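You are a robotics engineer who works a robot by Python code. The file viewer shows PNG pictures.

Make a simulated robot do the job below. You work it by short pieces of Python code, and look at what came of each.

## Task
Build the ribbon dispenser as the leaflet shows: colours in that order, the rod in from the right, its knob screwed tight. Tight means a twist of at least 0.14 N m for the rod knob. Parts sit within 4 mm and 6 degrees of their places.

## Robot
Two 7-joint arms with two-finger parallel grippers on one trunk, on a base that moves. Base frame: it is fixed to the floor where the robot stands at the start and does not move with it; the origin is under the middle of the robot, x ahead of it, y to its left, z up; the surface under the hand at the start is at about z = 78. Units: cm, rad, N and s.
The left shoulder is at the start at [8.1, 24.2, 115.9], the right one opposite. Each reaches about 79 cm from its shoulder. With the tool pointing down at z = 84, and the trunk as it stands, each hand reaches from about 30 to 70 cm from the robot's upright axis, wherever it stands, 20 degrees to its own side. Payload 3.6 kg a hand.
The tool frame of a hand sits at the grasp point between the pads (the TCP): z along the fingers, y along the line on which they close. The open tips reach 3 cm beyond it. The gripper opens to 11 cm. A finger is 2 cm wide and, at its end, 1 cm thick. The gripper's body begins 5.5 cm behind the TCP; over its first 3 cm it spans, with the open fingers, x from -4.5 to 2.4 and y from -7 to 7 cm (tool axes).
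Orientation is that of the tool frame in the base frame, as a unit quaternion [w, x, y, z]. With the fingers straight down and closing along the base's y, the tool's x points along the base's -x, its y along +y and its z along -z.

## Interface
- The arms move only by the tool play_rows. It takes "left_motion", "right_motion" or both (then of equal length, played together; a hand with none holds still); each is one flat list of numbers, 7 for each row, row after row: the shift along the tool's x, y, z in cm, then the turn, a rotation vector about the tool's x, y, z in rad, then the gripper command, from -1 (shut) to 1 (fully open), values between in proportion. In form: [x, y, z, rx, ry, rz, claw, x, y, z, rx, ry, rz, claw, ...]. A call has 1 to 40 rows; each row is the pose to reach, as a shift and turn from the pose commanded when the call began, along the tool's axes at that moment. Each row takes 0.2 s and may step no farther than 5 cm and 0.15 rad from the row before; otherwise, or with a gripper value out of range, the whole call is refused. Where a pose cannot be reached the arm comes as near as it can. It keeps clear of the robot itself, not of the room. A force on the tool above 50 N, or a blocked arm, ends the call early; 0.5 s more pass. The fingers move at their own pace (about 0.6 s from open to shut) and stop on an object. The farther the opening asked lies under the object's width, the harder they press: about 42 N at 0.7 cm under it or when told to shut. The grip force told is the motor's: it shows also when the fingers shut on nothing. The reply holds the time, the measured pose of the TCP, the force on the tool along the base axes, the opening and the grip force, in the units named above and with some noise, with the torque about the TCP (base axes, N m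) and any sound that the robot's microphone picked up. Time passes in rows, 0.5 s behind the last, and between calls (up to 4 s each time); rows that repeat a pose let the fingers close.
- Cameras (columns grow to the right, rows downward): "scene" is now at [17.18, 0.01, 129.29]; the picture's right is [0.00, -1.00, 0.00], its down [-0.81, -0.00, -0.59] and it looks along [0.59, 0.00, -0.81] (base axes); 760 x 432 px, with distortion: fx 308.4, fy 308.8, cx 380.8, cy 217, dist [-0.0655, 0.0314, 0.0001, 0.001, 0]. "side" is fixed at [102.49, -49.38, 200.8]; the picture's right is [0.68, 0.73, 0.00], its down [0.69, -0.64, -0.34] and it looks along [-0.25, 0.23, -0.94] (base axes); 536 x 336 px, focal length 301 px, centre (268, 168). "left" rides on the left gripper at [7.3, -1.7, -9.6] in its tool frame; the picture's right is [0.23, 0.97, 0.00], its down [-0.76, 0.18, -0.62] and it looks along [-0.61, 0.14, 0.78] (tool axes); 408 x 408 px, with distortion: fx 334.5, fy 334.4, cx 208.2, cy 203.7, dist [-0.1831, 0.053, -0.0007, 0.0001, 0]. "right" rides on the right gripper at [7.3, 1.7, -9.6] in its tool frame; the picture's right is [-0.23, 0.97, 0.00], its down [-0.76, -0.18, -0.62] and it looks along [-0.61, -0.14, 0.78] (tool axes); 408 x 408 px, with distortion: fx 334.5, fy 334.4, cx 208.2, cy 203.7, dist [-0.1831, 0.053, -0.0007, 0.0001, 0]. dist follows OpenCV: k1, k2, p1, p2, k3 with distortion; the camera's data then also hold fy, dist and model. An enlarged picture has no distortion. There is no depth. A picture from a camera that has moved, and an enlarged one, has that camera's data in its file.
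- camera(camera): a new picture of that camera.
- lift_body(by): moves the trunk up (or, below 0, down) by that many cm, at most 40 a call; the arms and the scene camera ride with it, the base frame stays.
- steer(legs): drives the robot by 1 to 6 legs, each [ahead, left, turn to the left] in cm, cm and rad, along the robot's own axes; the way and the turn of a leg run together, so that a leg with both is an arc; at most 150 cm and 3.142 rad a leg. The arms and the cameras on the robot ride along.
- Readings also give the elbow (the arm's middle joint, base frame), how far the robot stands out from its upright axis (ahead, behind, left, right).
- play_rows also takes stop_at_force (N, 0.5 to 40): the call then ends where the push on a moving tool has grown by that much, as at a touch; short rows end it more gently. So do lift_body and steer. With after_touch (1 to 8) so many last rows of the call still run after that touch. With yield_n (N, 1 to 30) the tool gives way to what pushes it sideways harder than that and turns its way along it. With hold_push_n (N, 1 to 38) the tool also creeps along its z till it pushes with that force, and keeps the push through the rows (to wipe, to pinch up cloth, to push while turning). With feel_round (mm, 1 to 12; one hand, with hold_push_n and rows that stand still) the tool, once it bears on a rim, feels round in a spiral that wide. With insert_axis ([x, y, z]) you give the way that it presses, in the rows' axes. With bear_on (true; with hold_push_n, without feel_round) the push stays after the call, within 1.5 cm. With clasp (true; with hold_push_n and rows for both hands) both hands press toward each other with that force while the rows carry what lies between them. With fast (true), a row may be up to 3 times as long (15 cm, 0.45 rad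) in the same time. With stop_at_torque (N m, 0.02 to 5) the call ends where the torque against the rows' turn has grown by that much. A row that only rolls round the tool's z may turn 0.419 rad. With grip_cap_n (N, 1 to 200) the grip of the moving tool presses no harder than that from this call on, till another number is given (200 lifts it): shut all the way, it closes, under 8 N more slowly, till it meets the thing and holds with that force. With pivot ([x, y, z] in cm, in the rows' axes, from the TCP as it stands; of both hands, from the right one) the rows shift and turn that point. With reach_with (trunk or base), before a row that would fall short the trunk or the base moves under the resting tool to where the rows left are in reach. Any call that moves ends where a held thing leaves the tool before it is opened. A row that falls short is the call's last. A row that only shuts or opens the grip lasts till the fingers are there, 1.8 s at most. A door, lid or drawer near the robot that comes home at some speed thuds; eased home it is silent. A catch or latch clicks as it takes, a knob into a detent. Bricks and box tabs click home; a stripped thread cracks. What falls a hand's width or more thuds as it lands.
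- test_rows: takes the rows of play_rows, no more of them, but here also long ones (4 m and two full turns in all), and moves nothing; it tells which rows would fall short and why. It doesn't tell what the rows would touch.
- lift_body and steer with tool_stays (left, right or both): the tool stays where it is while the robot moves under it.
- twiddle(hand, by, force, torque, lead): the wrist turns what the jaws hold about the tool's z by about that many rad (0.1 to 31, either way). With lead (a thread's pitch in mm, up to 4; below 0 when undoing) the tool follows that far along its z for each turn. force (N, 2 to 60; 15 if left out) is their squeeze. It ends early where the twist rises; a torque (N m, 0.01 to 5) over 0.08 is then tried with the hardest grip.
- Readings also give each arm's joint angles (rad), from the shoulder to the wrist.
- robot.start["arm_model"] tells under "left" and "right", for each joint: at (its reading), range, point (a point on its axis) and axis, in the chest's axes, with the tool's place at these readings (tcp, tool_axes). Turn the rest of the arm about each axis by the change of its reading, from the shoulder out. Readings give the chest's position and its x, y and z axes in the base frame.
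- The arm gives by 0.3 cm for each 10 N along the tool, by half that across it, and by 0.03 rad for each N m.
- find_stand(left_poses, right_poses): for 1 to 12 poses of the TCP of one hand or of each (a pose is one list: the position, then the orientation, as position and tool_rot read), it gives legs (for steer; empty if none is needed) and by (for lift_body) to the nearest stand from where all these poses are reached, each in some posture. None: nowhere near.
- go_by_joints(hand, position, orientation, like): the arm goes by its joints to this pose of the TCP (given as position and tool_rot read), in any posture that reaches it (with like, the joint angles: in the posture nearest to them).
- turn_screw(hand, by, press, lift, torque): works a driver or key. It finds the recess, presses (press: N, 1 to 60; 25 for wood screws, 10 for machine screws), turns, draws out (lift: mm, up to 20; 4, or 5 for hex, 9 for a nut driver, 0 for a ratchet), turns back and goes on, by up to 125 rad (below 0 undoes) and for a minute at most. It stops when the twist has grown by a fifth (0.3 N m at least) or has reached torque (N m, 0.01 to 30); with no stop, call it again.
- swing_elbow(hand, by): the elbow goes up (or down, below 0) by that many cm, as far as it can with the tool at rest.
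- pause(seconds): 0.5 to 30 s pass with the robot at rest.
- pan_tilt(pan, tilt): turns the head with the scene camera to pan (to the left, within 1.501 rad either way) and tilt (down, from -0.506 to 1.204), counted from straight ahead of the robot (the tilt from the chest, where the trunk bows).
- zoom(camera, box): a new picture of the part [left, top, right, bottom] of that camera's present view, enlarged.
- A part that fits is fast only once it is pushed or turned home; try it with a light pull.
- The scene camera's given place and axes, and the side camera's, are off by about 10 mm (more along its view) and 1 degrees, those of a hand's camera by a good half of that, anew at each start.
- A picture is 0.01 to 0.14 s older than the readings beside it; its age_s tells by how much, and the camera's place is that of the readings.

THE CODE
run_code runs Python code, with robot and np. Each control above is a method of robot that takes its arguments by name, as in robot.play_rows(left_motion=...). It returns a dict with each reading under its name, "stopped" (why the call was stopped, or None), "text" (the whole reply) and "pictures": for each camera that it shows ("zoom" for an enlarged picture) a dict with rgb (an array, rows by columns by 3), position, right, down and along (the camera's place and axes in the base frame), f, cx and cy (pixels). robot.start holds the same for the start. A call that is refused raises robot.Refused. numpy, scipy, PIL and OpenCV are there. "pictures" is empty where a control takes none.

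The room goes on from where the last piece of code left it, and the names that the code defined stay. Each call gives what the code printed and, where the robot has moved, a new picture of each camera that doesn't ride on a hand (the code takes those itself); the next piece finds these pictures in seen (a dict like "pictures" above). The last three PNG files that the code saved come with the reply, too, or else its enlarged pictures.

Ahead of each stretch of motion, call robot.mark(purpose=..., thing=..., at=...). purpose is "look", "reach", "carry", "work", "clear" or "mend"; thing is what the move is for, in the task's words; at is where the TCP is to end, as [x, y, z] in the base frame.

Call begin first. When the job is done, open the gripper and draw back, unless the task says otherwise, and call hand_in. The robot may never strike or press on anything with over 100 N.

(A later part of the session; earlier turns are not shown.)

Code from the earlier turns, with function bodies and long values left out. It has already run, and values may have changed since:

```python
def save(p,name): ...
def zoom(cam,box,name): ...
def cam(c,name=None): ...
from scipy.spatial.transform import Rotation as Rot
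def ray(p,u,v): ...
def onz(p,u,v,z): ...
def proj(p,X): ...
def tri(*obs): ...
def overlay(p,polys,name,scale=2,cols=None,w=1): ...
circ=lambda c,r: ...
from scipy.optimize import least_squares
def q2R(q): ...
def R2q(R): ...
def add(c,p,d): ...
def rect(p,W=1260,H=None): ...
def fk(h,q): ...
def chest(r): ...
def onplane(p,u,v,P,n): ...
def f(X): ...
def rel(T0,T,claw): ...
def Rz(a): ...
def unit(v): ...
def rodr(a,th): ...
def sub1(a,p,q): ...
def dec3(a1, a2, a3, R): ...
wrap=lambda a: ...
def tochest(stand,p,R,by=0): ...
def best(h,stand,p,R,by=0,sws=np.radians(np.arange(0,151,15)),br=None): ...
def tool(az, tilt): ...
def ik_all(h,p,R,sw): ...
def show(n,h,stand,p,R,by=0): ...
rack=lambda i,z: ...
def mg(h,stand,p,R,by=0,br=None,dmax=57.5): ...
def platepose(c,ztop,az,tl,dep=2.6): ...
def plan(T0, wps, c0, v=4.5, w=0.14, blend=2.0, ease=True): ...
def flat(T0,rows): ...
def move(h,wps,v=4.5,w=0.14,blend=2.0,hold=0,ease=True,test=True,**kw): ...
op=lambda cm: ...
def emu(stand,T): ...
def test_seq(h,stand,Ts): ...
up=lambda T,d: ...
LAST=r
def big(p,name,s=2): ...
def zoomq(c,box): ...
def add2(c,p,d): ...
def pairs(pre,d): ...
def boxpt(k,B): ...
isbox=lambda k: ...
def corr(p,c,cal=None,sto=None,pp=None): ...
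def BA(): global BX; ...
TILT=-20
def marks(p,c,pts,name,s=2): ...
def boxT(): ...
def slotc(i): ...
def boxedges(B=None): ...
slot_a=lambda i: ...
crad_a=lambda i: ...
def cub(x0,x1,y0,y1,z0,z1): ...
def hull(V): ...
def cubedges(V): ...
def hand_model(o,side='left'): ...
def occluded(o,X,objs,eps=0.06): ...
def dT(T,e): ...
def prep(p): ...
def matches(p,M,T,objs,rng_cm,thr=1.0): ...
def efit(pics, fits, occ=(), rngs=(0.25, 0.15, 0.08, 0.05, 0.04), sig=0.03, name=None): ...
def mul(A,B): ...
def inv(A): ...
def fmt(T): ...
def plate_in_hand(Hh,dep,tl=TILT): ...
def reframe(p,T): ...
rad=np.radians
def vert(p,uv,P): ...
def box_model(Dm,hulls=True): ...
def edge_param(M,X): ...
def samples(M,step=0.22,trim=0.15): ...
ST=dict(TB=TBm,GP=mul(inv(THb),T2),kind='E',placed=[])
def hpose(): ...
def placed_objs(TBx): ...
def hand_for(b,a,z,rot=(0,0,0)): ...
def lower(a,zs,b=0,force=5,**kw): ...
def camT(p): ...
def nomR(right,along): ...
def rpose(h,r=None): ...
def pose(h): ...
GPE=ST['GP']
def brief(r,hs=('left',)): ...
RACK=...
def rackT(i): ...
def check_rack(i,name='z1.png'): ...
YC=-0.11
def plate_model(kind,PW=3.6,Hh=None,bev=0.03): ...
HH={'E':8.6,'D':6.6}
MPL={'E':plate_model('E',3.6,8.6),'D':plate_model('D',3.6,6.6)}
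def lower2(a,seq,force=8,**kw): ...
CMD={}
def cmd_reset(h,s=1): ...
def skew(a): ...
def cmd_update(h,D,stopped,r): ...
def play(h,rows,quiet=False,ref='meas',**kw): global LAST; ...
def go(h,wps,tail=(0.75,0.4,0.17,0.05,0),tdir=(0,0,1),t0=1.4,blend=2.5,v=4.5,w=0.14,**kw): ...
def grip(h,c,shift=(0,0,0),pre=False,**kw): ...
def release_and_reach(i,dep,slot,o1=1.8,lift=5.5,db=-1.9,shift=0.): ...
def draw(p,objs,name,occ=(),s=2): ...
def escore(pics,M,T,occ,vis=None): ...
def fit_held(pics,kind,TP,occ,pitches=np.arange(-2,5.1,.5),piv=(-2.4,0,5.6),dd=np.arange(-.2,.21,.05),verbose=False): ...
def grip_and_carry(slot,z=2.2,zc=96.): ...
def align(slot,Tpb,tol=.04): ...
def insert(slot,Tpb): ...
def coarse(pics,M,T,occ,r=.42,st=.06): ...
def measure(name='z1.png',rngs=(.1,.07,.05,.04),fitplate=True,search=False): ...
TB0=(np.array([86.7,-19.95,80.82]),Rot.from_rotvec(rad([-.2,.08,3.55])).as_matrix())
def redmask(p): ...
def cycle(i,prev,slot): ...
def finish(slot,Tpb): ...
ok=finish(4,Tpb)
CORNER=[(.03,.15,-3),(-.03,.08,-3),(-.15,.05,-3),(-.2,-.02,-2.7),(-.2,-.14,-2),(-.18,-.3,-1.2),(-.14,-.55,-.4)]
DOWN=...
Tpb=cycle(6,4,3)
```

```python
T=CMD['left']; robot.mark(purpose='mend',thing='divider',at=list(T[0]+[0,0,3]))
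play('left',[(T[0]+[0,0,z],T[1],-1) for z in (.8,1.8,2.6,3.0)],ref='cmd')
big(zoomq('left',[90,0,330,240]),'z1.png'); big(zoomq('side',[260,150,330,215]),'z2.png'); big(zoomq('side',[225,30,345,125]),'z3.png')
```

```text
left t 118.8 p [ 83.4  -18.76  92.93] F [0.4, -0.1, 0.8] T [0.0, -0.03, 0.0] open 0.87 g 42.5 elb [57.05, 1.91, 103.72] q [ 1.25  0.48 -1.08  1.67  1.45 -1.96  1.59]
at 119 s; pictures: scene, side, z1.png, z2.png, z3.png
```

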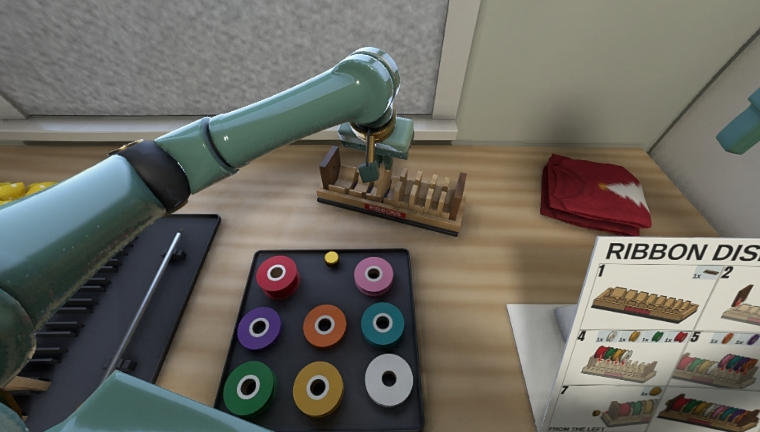

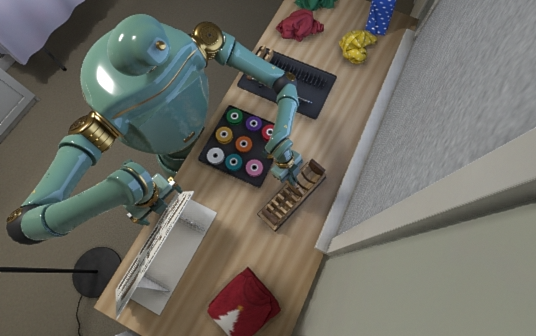

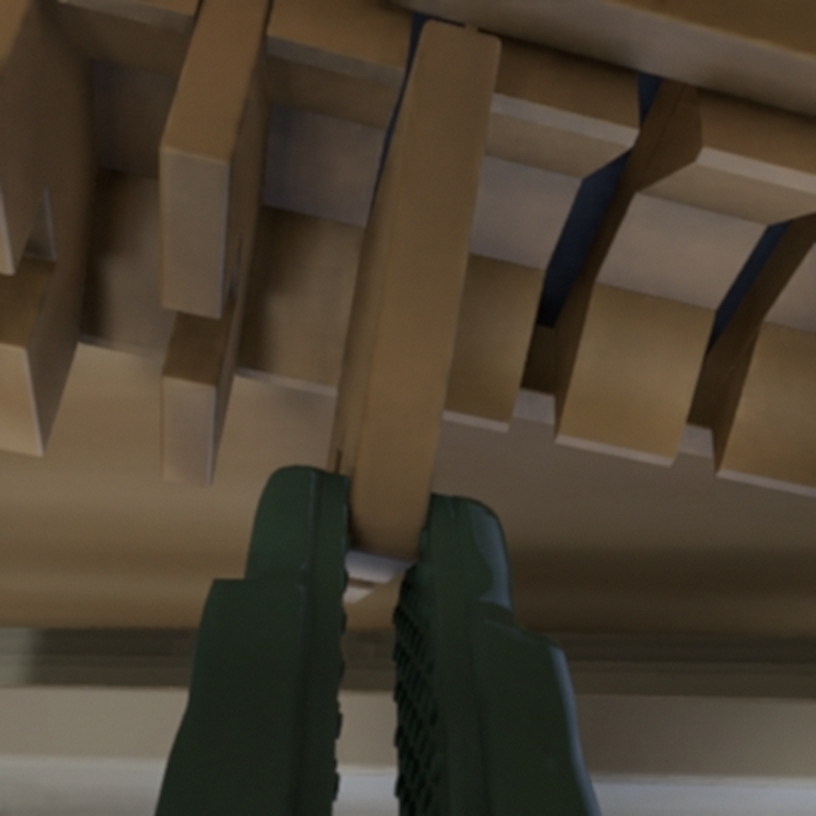

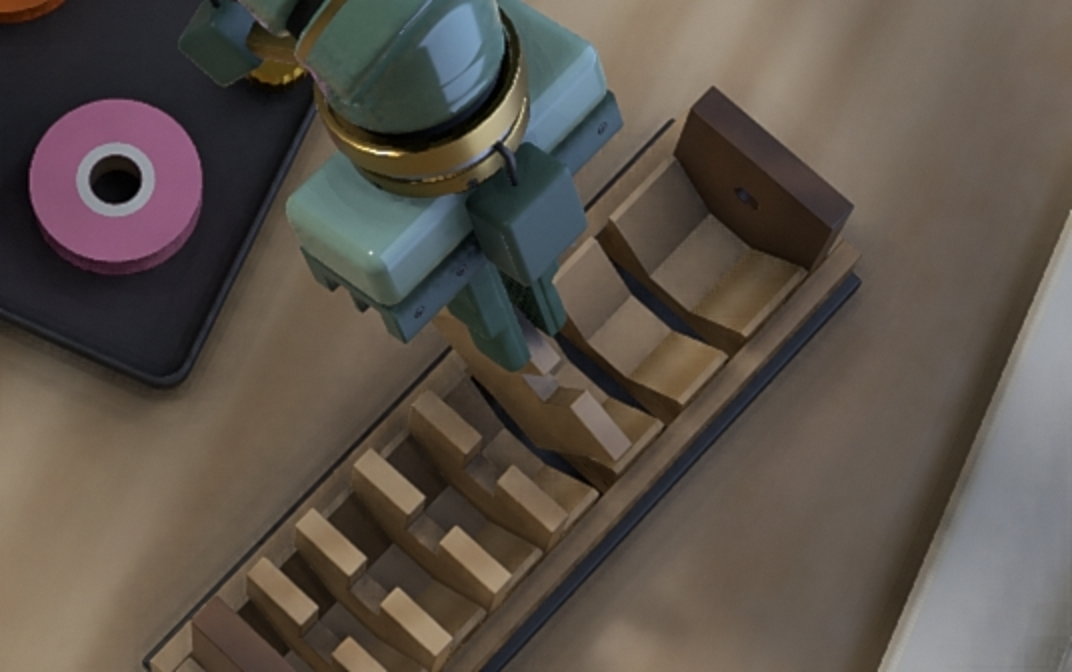

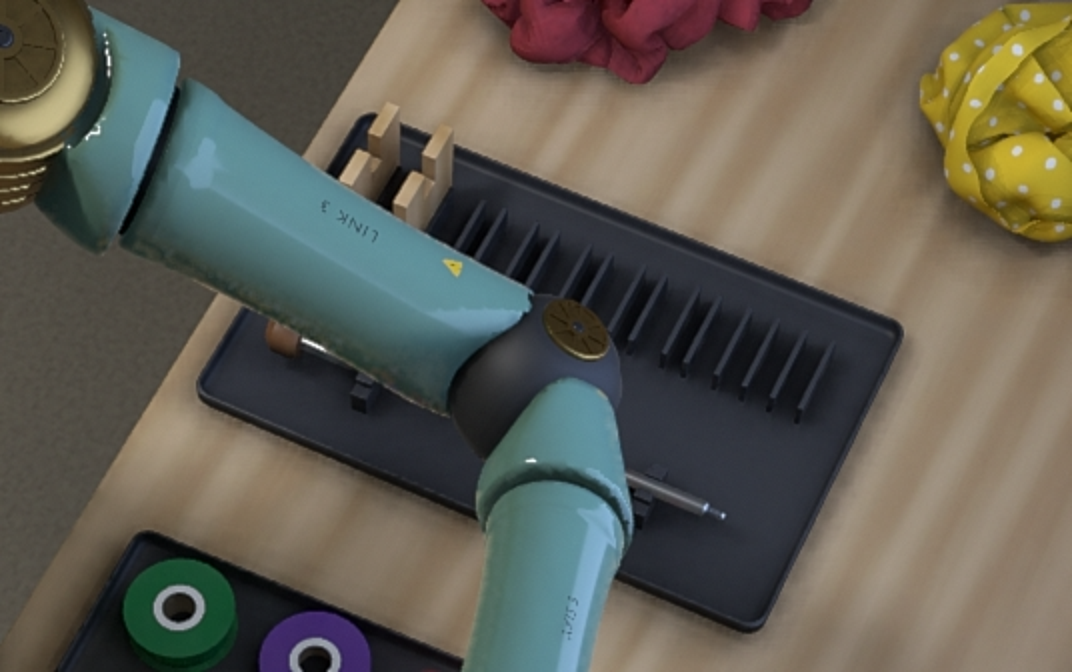

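```python
TH=pose('left'); z_=corr(zoomq('left',[90,0,330,240]),'left'); zz=corr(zoomq('left',[170,135,238,203]),'left')
G0=mul(plate_in_hand(6.6,2.2),(np.array([1.9,0,0.]),np.eye(3))); G0=(G0[0]+[0,-.14,0],G0[1])
ob=[((500,38),(-3.57,.47,.03)),((424,20),(-3.57,-.47,.03)),((417,562),(-3.57,.47,6.57)),((388,582),(-.78,.47,6.57)),((352,602),(3.57,.47,6.57))]
def res(e):
    T=mul(TH,dT(G0,np.array([e[0],0,e[1],0,e[2],0]))); return np.concatenate([proj(z_,T[0]+T[1]@X)[0]-np.array(uv)/2 for uv,X in ob])
s=least_squares(res,[0,0,.3]); print(s.x[:2],np.degrees(s.x[2]),s.fun); Gn=dT(G0,np.array([s.x[0],0,s.x[1],0,s.x[2],0]))
pics=[corr(zoomq('left',b),'left') for b in ([140,0,290,150],[140,100,280,240])]
TP,=efit(pics,[(MPL['D'],mul(TH,Gn),[.1,.05,.1,rad(.4),rad(1),rad(.4)])],occ=[(hand_model(.95),TH)],rngs=(.08,.05,.04))
ST['GP']=mul(inv(TH),TP); print('in box',fmt(mul(inv(TB0),TP)),'tip in plate',mul(inv(ST['GP']),(np.array([0,0,3.]),np.eye(3)))[0],[mul(inv(ST['GP']),(np.array([x,0,3.]),np.eye(3)))[0] for x in (-1,1)])
draw(z_,[(MPL['D'],TP)],'z1.png',occ=[(hand_model(.95),TH)]); draw(zz,[(MPL['D'],TP)],'z2.png')
print(fmt(hand_for(0,slot_a(3),-2)), hand_for(0,slot_a(3),-2)[1][:,2])
```

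```text
[-2.91 -2.5 ] 31.400801140227067 [ 1.59  1.08  2.76 -0.08 -1.05 -0.78 -2.05 -0.2   0.4   0.42]
 fit 0 n 182 med 0.008 shift [-0.09 -0.07  0.01] rot [-0.86  0.38 -0.14]
in box [-2.69  1.02  2.57] rot [-0.83 28.05 -0.29] tip in plate [-2.69  0.1   6.39] [array([-2.08,  0.09,  7.18]), array([-3.31,  0.11,  5.6 ])]
[ 81.65 -18.96  87.05] rot [ -3.8  128.14   2.78] [ 0.78  0.06 -0.62]
at 119 s; pictures: z1.png, z2.png
```

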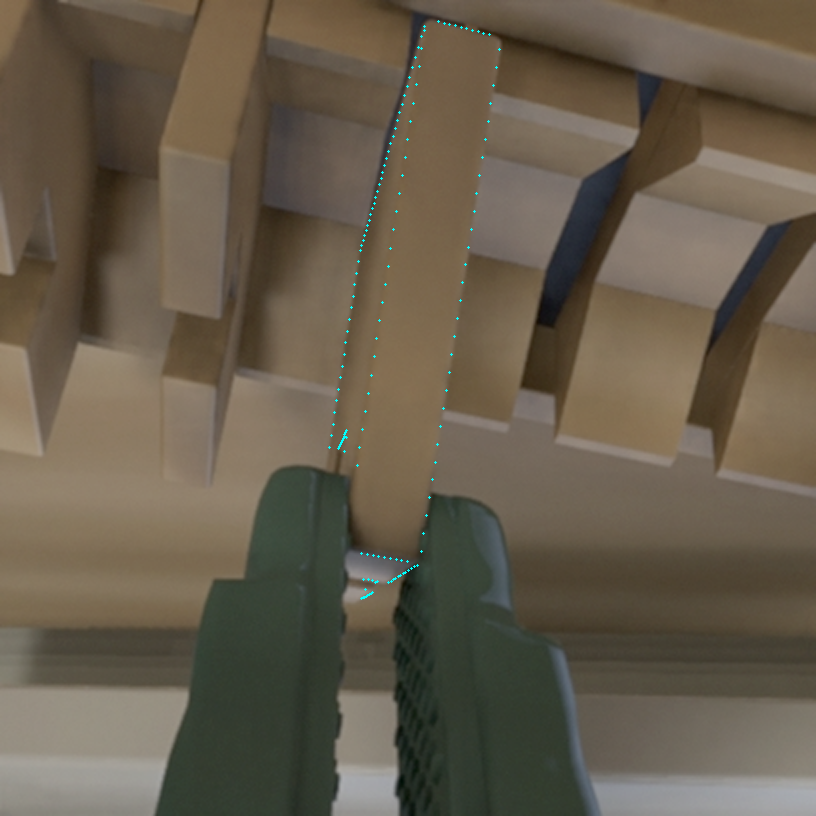

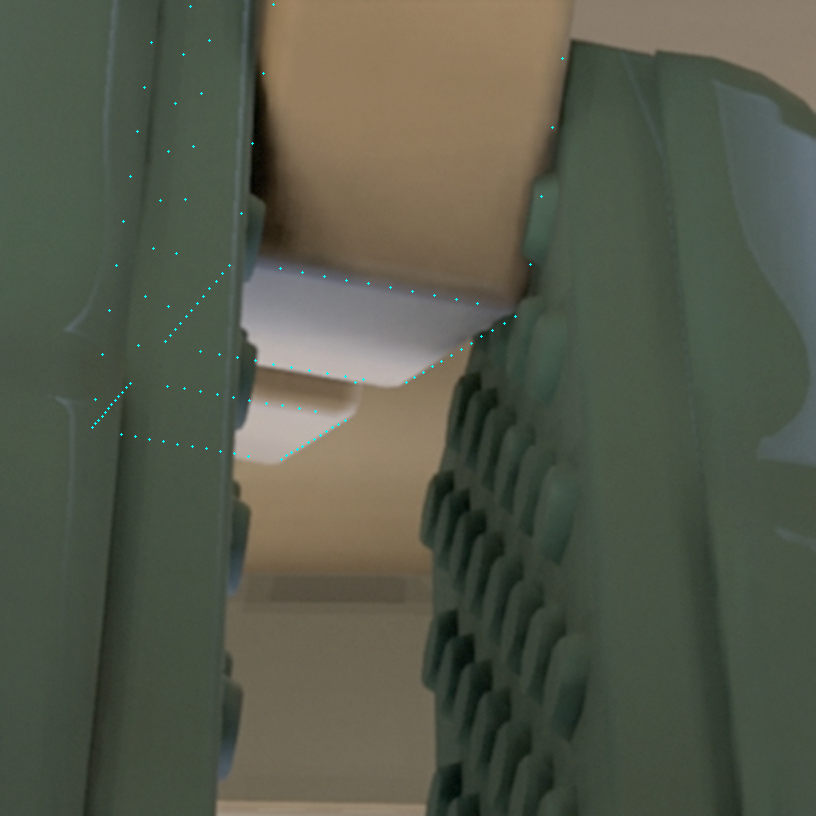

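```python
ST['TB']=TB0
wps=[(*hand_for(-2.4,1.1,3.1,(0,26,0)),-1),(*hand_for(-1.3,1.2,3.1,(0,14,0)),-1),(*hand_for(.08,1.2,2.9,(0,-2,0)),-1),(*hand_for(.08,1.2,2.2,(0,-3,0)),-1)]
H=wps[-1]; print(H[0],H[0]+H[1]@[8.9,-1.7,-8.3],H[0]+H[1]@[10.7,-1.7,-10.6])
b=best('left',(26,-37,rad(5)),H[0],H[1],sws=rad([90,105,120]),br=-1); print(b)
robot.mark(purpose='mend',thing='divider',at=list(H[0]))
go('left',wps,t0=.55,tail=(.3,.1,0),v=1.5,w=.07,blend=.5,stop_at_force=6)
Tpb=measure('z1.png')
```

```text
[ 81.25 -18.98  90.99] [ 69.47 -21.42  88.51] [ 66.55 -21.61  88.37]
(array([ 1.47,  0.65, -1.72,  2.  ,  0.72, -1.57,  2.07]), np.float64(0.5109348904488944), array([ 56.  ,   6.42, 108.15]), array([ 65.79, -20.11, 101.98]), np.float64(37.32629294109215), np.float64(90.0))
left t 121.9 p [ 81.19 -19.05  91.05] F [-0.6, -0.3, -0.4] T [0.02, 0.02, 0.01] open 0.87 g 41.7 elb [51.57, 4.87, 98.8] q [ 1.02  0.61 -1.19  2.    0.62 -1.66  1.72]
 fit 0 n 155 med 0.006 shift [0.   0.04 0.  ] rot [ 0.37 -0.01  0.25]
 coarse [2159.64   -0.12    0.42]
 fit 0 n 486 med 0.008 shift [ 0.15  0.1  -0.07] rot [-0.09 -0.07 -0.13]
plate in box [-0.06  1.27  1.87] rot [ 0.45 -2.81  0.31]  in hand [ 3.35 -0.17  9.07] rot [  -0.39 -128.23   -0.48]  box [ 86.84 -19.9   81.18] rot [-0.28  0.    3.42]
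at 122 s; pictures: scene, side, z1.png
```

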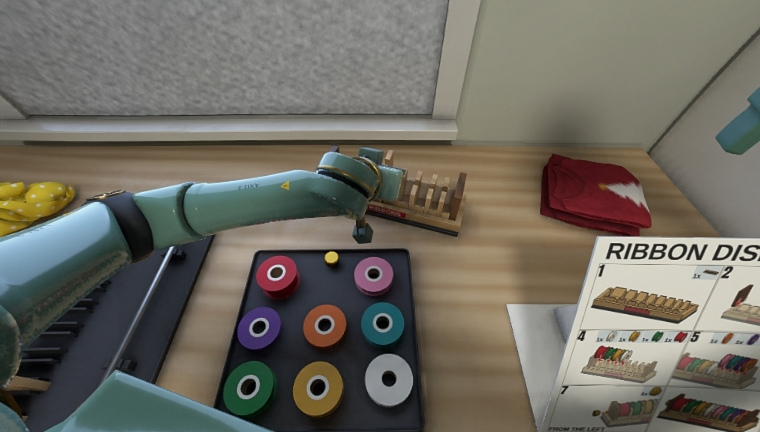

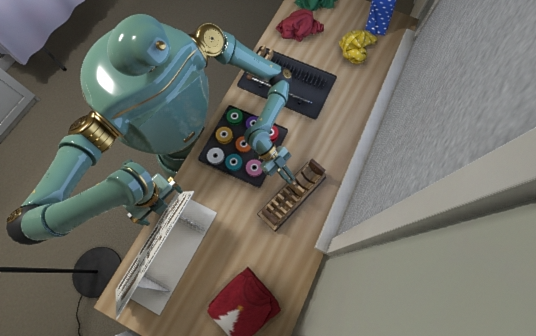

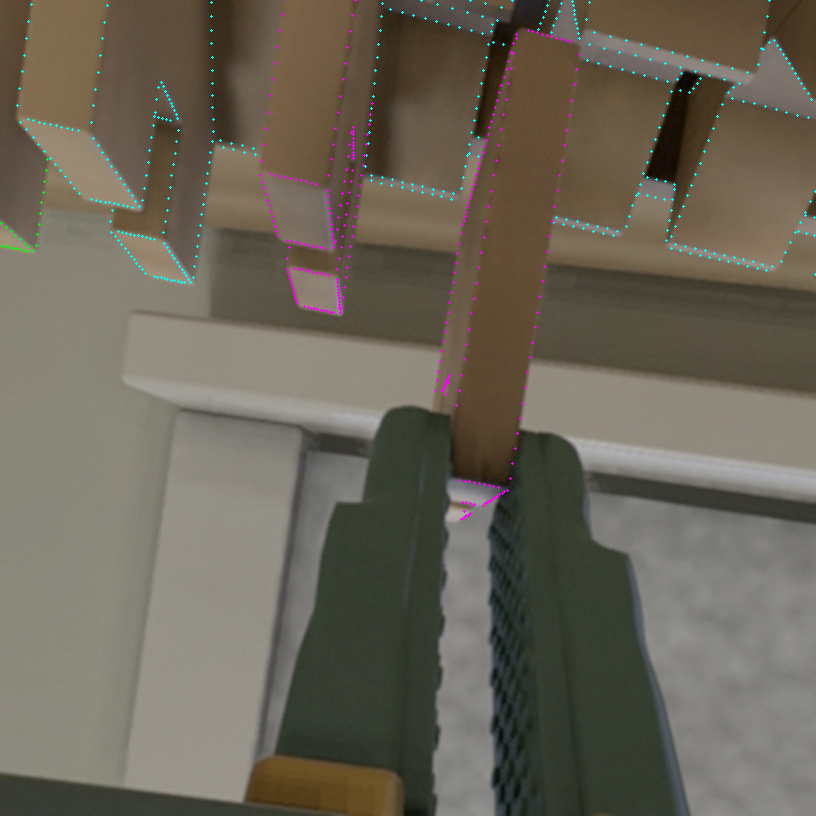

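```python
lower2(slot_a(3),[(.0,1.86,-3),(.0,1.82,-3)])
Tpb=measure('z1.png')
if abs(Tpb[0][1]-slot_a(3))<.08:
    lower2(slot_a(3),[(b-.04,z,p) for b,z,p in DOWN[:-1]],force=7); measure('z2.png',fitplate=False)
```

```text
left t 122.4 p [ 81.29 -19.01  90.88] F [0.7, -0.9, -0.3] T [0.02, 0.02, 0.01] open 0.87 g 41.8 elb [51.6, 4.83, 99.02] q [ 1.02  0.61 -1.19  2.    0.62 -1.65  1.72]
plate by kinematics [-0.13  1.18  1.67] rot [-0.05 -2.76  0.3 ]
 fit 0 n 155 med 0.006 shift [-0.  0.  0.] rot [-0.01 -0.02  0.01]
 coarse [2374.39    0.      0.24]
 fit 0 n 486 med 0.008 shift [ 0.03  0.01 -0.  ] rot [-0.12  0.03 -0.11]
plate in box [0.   1.18 1.8 ] rot [-0.02 -2.89  0.3 ]  in hand [ 3.35 -0.17  9.07] rot [  -0.4  -128.25   -0.48]  box [ 86.71 -19.9   81.06] rot [-0.32  0.11  3.44]
left t 126.3 p [ 81.53 -18.95  87.45] F [-1.6, -0.5, 0.1] T [-0.02, 0.08, -0.04] open 0.87 g 41.6 elb [51.6, 4.49, 97.96] q [ 0.99  0.6  -1.21  1.92  0.59 -1.56  1.68]
plate by kinematics [ 0.06  1.09 -1.75] rot [ 0.14 -0.16 -0.22]
 coarse [3279.29   -0.18    0.36]
 fit 0 n 748 med 0.011 shift [ 0.18  0.07 -0.1 ] rot [-0.02  0.08 -0.05]
plate in box [-0.13  1.18 -1.8 ] rot [ 0.03 -0.2  -0.29]  in hand [ 3.35 -0.17  9.07] rot [  -0.4  -128.25   -0.48]  box [ 86.91 -19.99  81.11] rot [-0.22  0.16  3.5 ]
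at 126 s; pictures: scene, side, z1.png, z2.png
```

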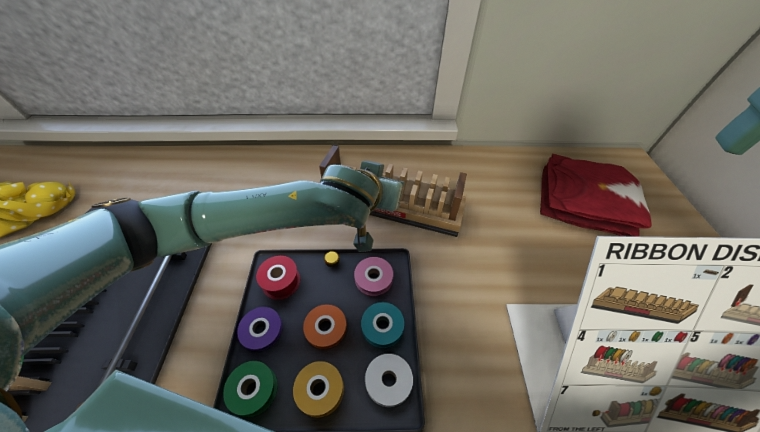

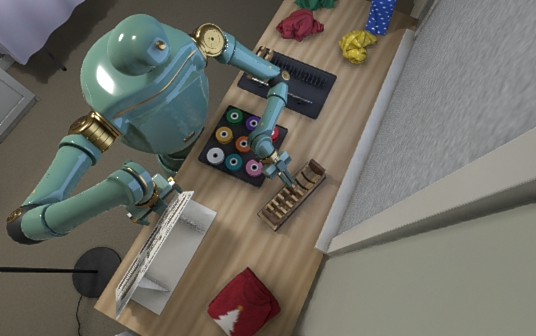

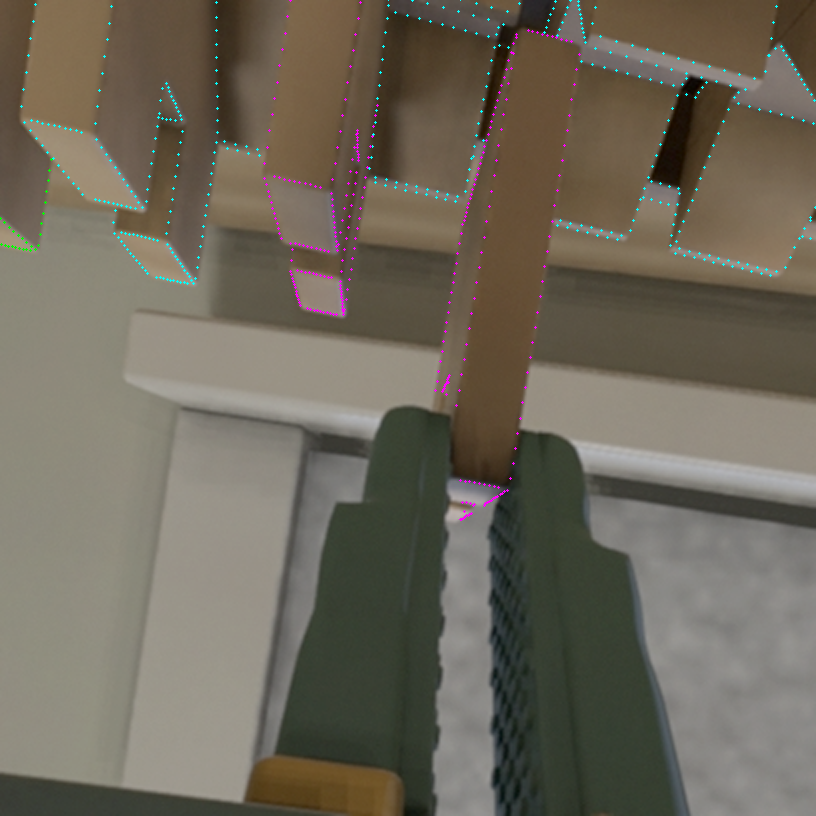

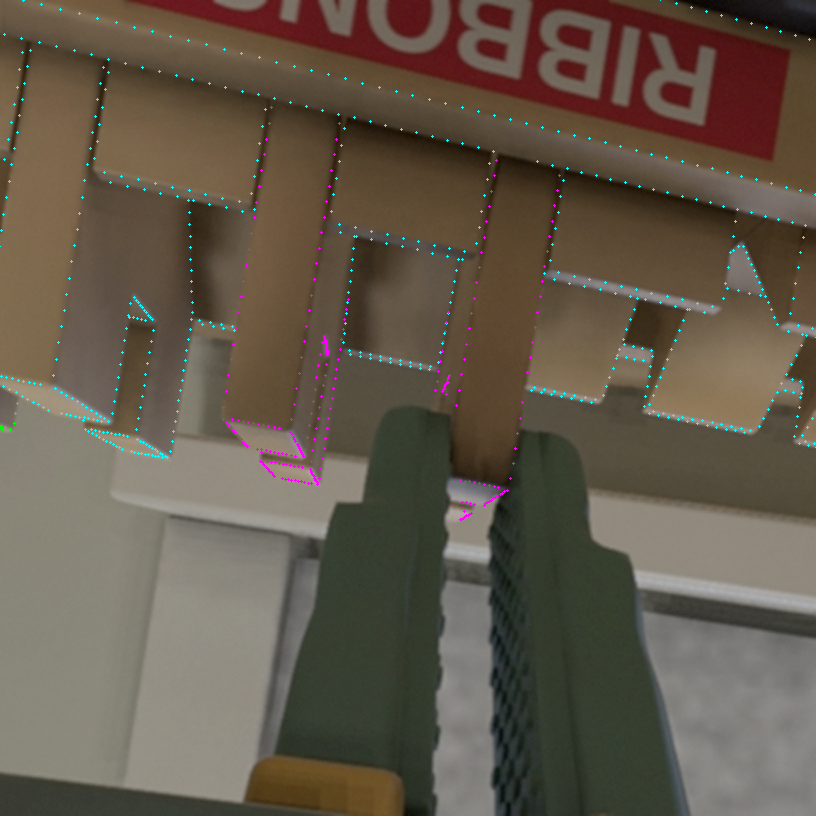

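```python
def grip_lift():
    kind='D'
    dy=mul(ST['GP'],(np.array([-1.9,0,HH[kind]-1.]),np.eye(3)))[0][1]-YC
    robot.mark(purpose='reach',thing='divider',at=list(pose('left')[0]))
    r=grip('left',-1,(0,dy,0),pre=abs(dy)>.15)
    g=ST['GP']; ang=np.arctan2(g[1][0,2],g[1][2,2]); Rn=GPE[1]@Rot.from_rotvec([0,wrap(ang-np.arctan2(GPE[1][0,2],GPE[1][2,2])),0]).as_matrix()
    ST['GP']=(np.array([g[0][0],YC,g[0][2]]),Rn)
    if r['left_opening']<0.7: raise RuntimeError('empty grip')
    T=CMD['left']; robot.mark(purpose='carry',thing='divider',at=list(T[0]+[0,0,3]))
    r=play('left',[(T[0]+[0,0,z],T[1],-1) for z in (.4,.9,1.4,1.9,2.4,2.9)],ref='cmd',stop_at_force=10)
    T=pose('left'); pics=[corr(zoomq('left',b),'left') for b in ([140,0,290,150],[140,130,280,270])]; hm=(hand_model(.95),T)
    TP=fit_held(pics,kind,mul(T,ST['GP']),[hm],pitches=np.arange(-1,4.1,.5),dd=np.arange(-.15,.16,.05)); ST['GP']=mul(inv(T),TP)
    draw(corr(zoomq('left',[90,0,330,240]),'left'),[(MPL['D'],TP)],'z2.png',occ=[hm]); return r
def carry(slot,z=2.2,zc=96.):
    ST['TB']=TB0; H=hand_for(.08,slot_a(slot),z,(0,-3,0)); T=CMD['left']
    robot.mark(purpose='carry',thing='divider',at=list(hand_for(0,slot_a(slot),-2.1)[0]))
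    go('left',[(T[0]+[0,0,5.5],T[1],-1),(np.array([56.,8.,zc]),tool(147,TILT),-1),(H[0]+[-3,0,6],H[1],-1),(H[0]+[0,0,4],H[1],-1),(H[0],H[1],-1)])
    return measure('z1.png',search=True)
release_and_reach(7,2.4,3,o1=1.7,shift=.05,db=-1.7)
grip_lift()
```

```text
left t 126.9 p [ 81.76 -18.96  87.35] F [0.2, -0.5, 0.6] T [0.03, 0.0, -0.02] open 1.64 g 0.1 elb [51.6, 4.49, 97.96] q [ 0.99  0.6  -1.21  1.92  0.59 -1.56  1.68]
left t 131.6 p [29.98 20.74 85.2 ] F [0.6, -0.4, -0.3] T [0.0, 0.0, 0.04] open 2.66 g 0.0 elb [11.1, 10.42, 120.36] q [ 1.46  2.33 -1.98  1.83  2.36 -1.25 -1.71]
 fit 0 n 218 med 0.013 shift [ 0.02 -0.04 -0.04] rot [-1.06  0.93 -3.25]
plate in hand [-0.09 -0.17  7.49] rot [   4.28 -158.84   -2.24] top centre [-1.93 -0.08  2.73]
left t 132.4 p [30.29 20.65 85.37] F [1.0, -0.8, 1.0] T [-0.05, 0.02, -0.02] open 0.9 g 41.9 elb [10.84, 10.44, 120.35] q [ 1.46  2.33 -1.98  1.83  2.36 -1.25 -1.7 ]
left t 134.0 p [30.29 20.74 88.03] F [-1.4, -0.5, 0.3] T [0.0, 0.0, 0.03] open 0.9 g 41.8 elb [10.78, 9.56, 121.93] q [ 1.4   2.37 -1.88  1.86  2.41 -1.32 -1.68]
 search pitch -1.0 dx,dz 0.05 -0.05
 fit 0 n 121 med 0.013 shift [-0.07 -0.02  0.01] rot [-0.22  0.24 -0.  ]
at 134 s; pictures: scene, side, z1.png, z2.png
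```

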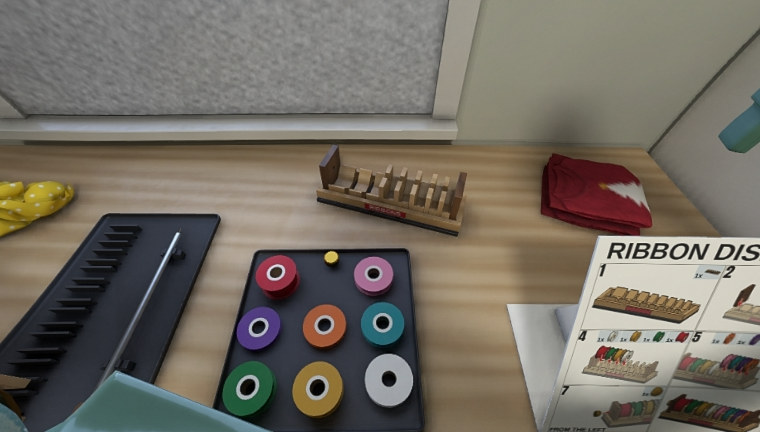

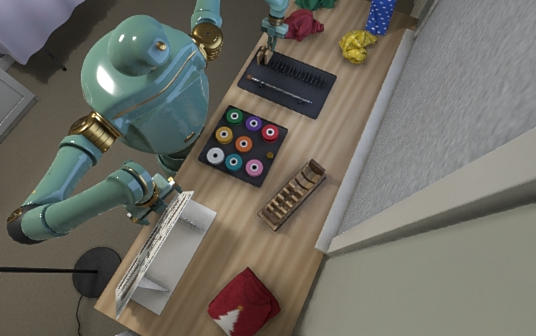

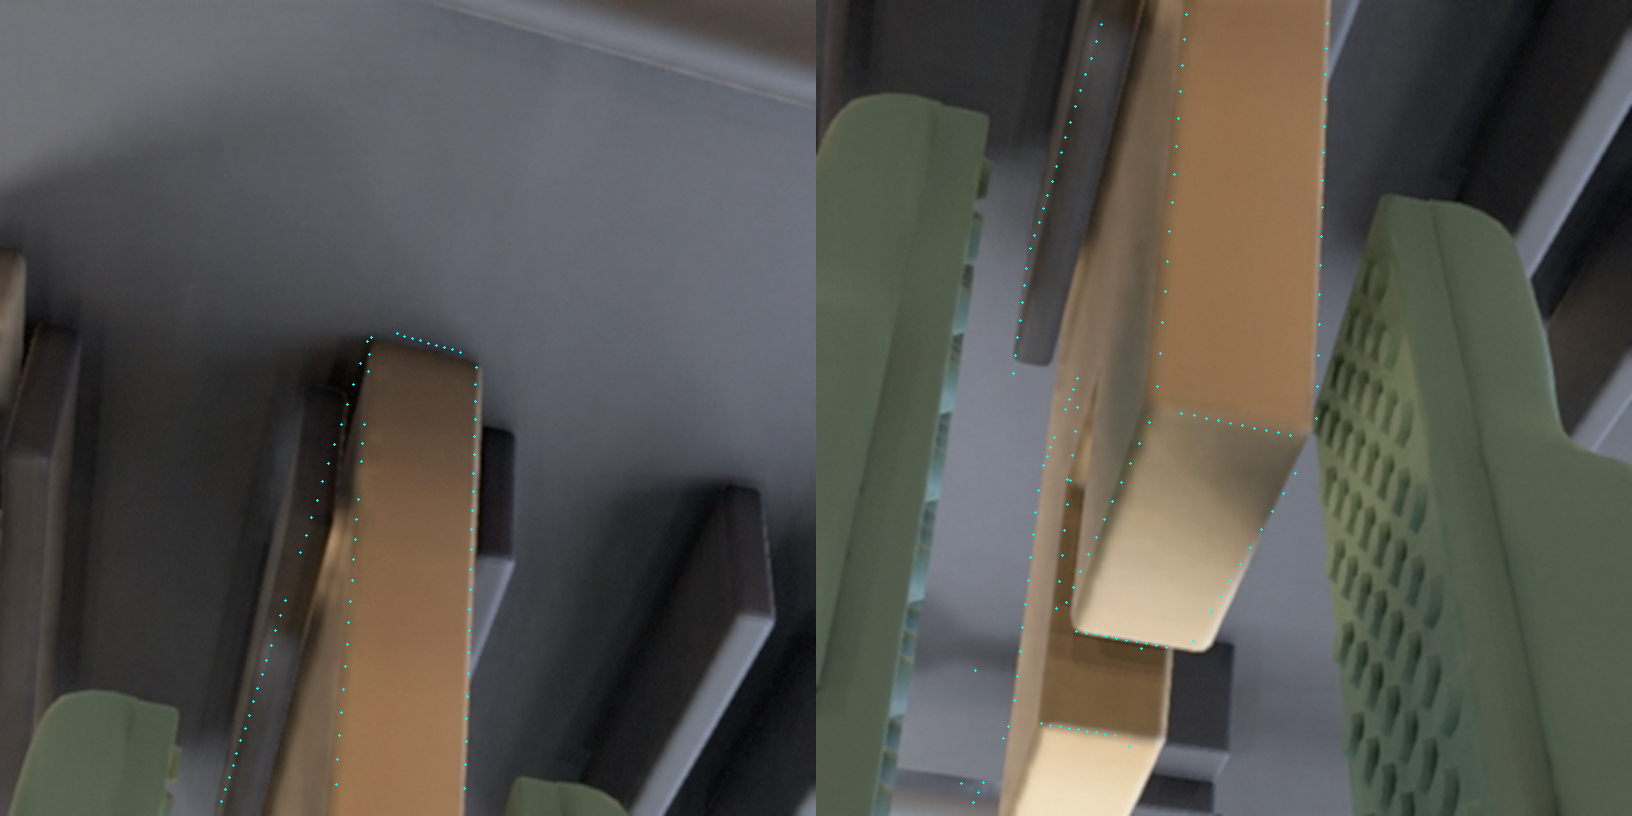

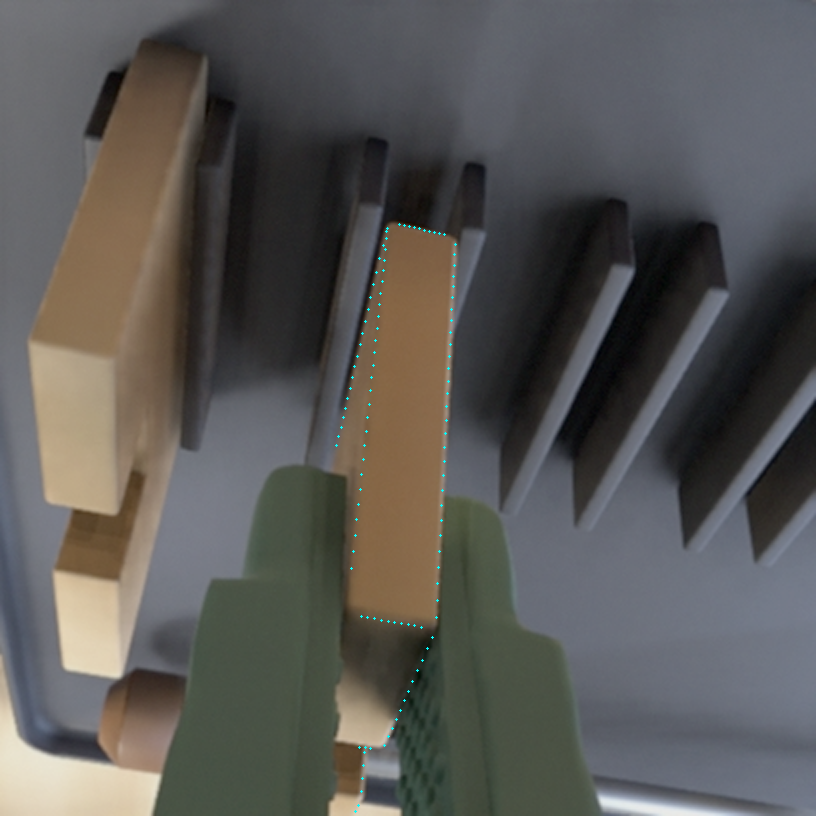

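```python
print(fmt(ST['GP']))
Tpb=carry(2); print(slot_a(2))
```

```text
[-0.16 -0.13  7.51] rot [  -0.33 -159.64   -0.41]
left t 138.9 p [ 83.4  -15.15  89.78] F [-0.6, 0.8, -1.1] T [0.0, 0.04, -0.01] open 0.9 g 42.2 elb [54.62, 3.54, 101.29] q [ 1.13  0.53 -0.98  1.67  1.36 -1.92  1.46]
 search pitch -0.5 dx,dz -0.1 0.0
 fit 0 n 115 med 0.006 shift [ 0.01 -0.   -0.  ] rot [-0.02  0.09 -0.1 ]
 coarse [4326.92    0.12    0.12]
 fit 0 n 940 med 0.009 shift [ 0.04  0.01 -0.09] rot [ 0.07 -0.01  0.07]
plate in box [0.03 4.94 2.15] rot [ 0.17 -3.56 -0.12]  in hand [-0.13 -0.14  7.48] rot [  -0.2  -160.05   -0.46]  box [ 86.76 -19.8   80.83] rot [-0.12  0.07  3.62]
5.000000000000001
at 139 s; pictures: scene, side, z1.png
```

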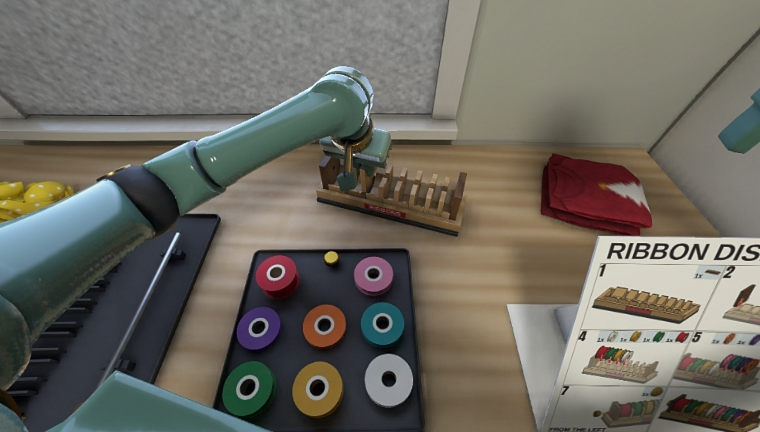

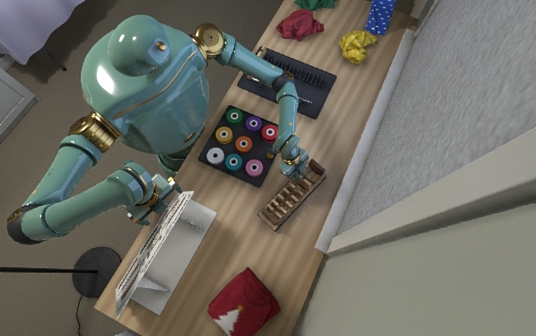

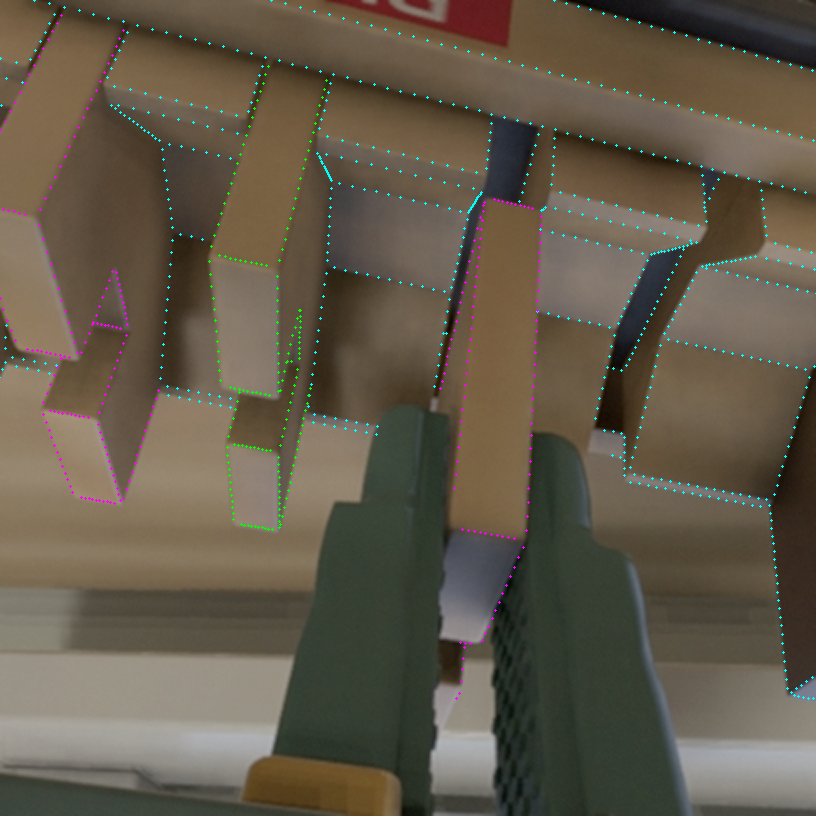

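```python
ok=finish(2,Tpb); print(ok)
S=(26,-37,rad(5)); print(RACK[7],RACK[8])
```

```text
left t 139.5 p [ 83.61 -15.07  89.49] F [0.9, -0.4, -1.1] T [-0.02, 0.01, 0.05] open 0.9 g 41.8 elb [54.92, 3.56, 101.09] q [ 1.13  0.52 -0.98  1.66  1.36 -1.91  1.45]
plate by kinematics [0.09 4.92 1.79] rot [-0.06 -3.07 -0.2 ]
 fit 0 n 117 med 0.006 shift [ 0. -0. -0.] rot [ 0.02  0.02 -0.03]
 coarse [4318.52    0.06    0.06]
 fit 0 n 935 med 0.010 shift [ 0.09  0.03 -0.14] rot [ 0.04 -0.05  0.01]
plate in box [0.06 4.97 1.89] rot [-0.   -3.02 -0.17]  in hand [-0.13 -0.14  7.48] rot [  -0.15 -160.03   -0.45]  box [ 86.8  -19.84  80.73] rot [-0.16  0.03  3.56]
left t 143.4 p [ 83.73 -14.92  85.89] F [-0.5, -0.4, 2.8] T [-0.03, -0.01, 0.02] open 0.9 g 42.4 elb [54.73, 2.37, 99.99] q [ 1.09  0.49 -0.99  1.56  1.32 -1.84  1.38]
plate by kinematics [-0.09  4.98 -1.75] rot [-0.06 -0.09 -0.11]
 coarse [4017.38    0.06    0.18]
 fit 0 n 806 med 0.008 shift [ 0.05  0.01 -0.05] rot [ 0.02 -0.    0.11]
plate in box [-0.1   4.99 -1.93] rot [-0.05 -0.14 -0.21]  in hand [-0.13 -0.14  7.48] rot [  -0.15 -160.03   -0.45]  box [ 86.82 -19.84  80.92] rot [-0.18  0.08  3.66]
True
[30.99 18.11 84.8 ] [27.27 16.66 84.8 ]
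at 143 s; pictures: scene, side, z2.png, z3.png
```

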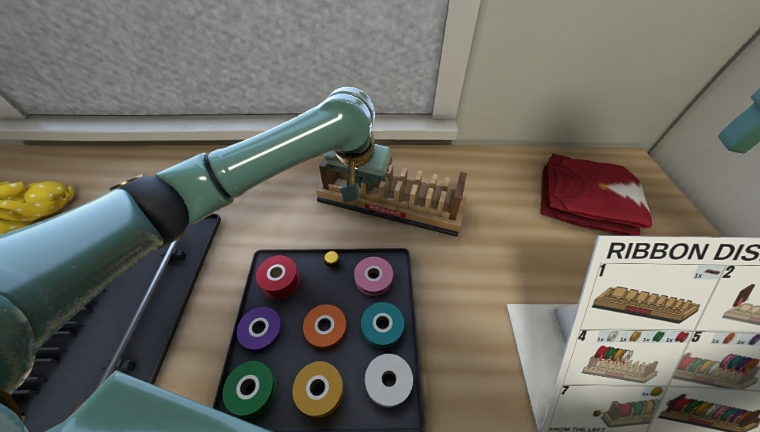

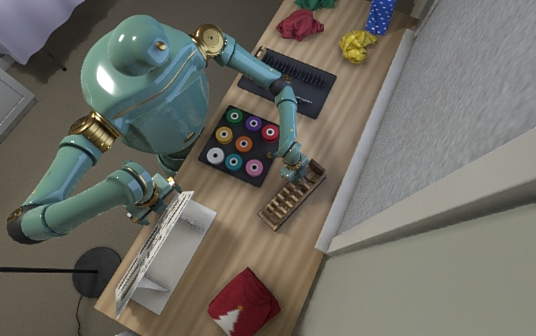

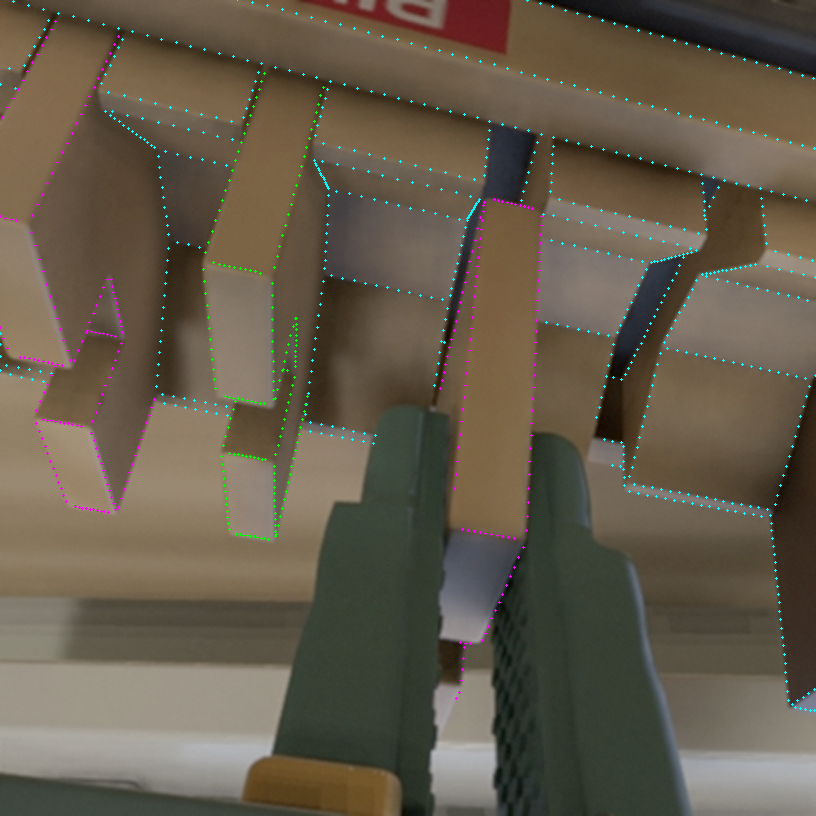

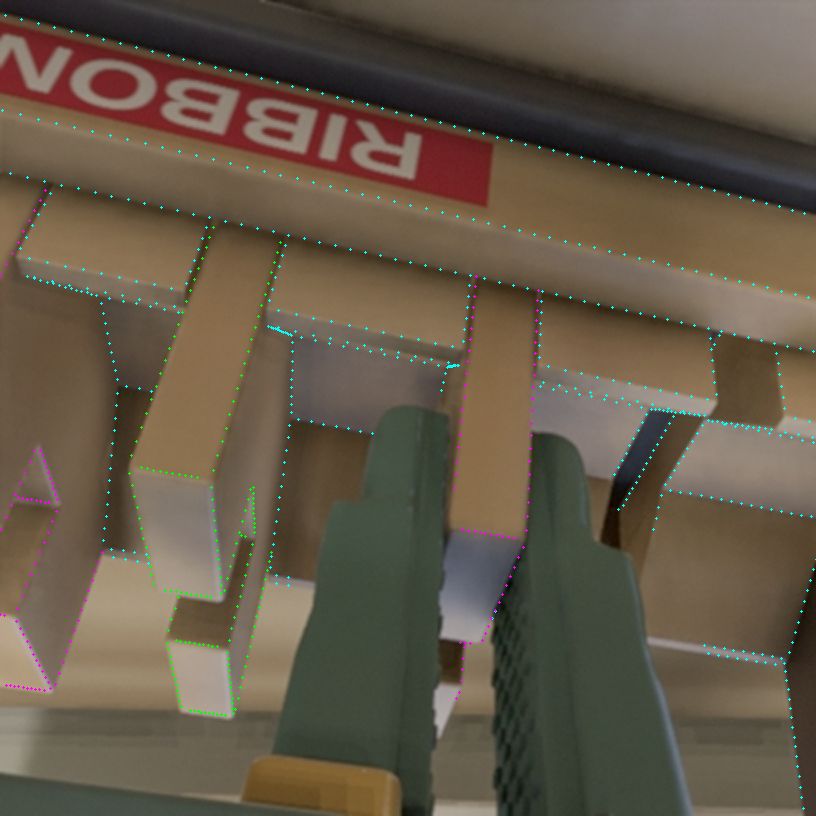

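```python
def check_rack(i,name='z1.png'):
    TH=pose('left'); kind=ST['kind']; pics=[corr(zoomq('left',b),'left') for b in ([140,0,290,150],[140,110,280,250])]; oc=[(hand_model(LAST['left_opening']),TH)]
    T=rackT(i); oc.append((dict(H=[hull(cub(-3,3,-.95,-.5,0,2)),hull(cub(-3,3,.5,.95,0,2))]),T))
    T=coarse(pics,MPL[kind],T,oc,r=.36)
    TP,=efit(pics,[(MPL[kind],T,[.2,.2,.2,rad(.7),rad(.3),rad(.3)])],occ=oc,rngs=(.1,.07,.04),name=name)
    ST['GP']=mul(inv(TH),TP); print('plate in hand',fmt(ST['GP'])); return TP
release_and_reach(8,2.4,2,o1=1.7,shift=.05,db=-1.7)
T=CMD['left']; ST['TB']=TB0; H=hand_for(.08,slot_a(1),2.2,(0,-3,0))
print(robot.test_rows(left_motion=flat(T,[(T[0]+[0,0,3],T[1],-1),(T[0]+[0,0,8.4],T[1],-1),(np.array([56.,8.,96]),tool(147,TILT),-1),(H[0]+[-3,0,6],H[1],-1),(H[0],H[1],-1)]))['text'])
```

```text
left t 144.4 p [ 83.72 -14.87  85.84] F [-0.4, 0.2, 0.9] T [0.0, 0.01, -0.03] open 1.7 g 0.1 elb [54.32, 2.74, 99.94] q [ 1.09  0.5  -0.99  1.56  1.32 -1.84  1.38]
left t 149.3 p [26.33 19.21 85.2 ] F [0.4, 0.0, -0.3] T [0.0, -0.04, -0.03] open 2.62 g 0.0 elb [10.16, 9.02, 122.29] q [ 1.36  2.4  -2.02  1.86  2.39 -1.16 -1.85]
 coarse [895.54   0.18   0.12]
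 fit 0 n 237 med 0.008 shift [0.04 0.02 0.02] rot [ 0.22 -0.66 -0.23]
plate in hand [-0.29  0.15  7.48] rot [   0.66 -160.72    0.5 ]
every row is in reach
at 149 s; pictures: scene, side, z1.png
```

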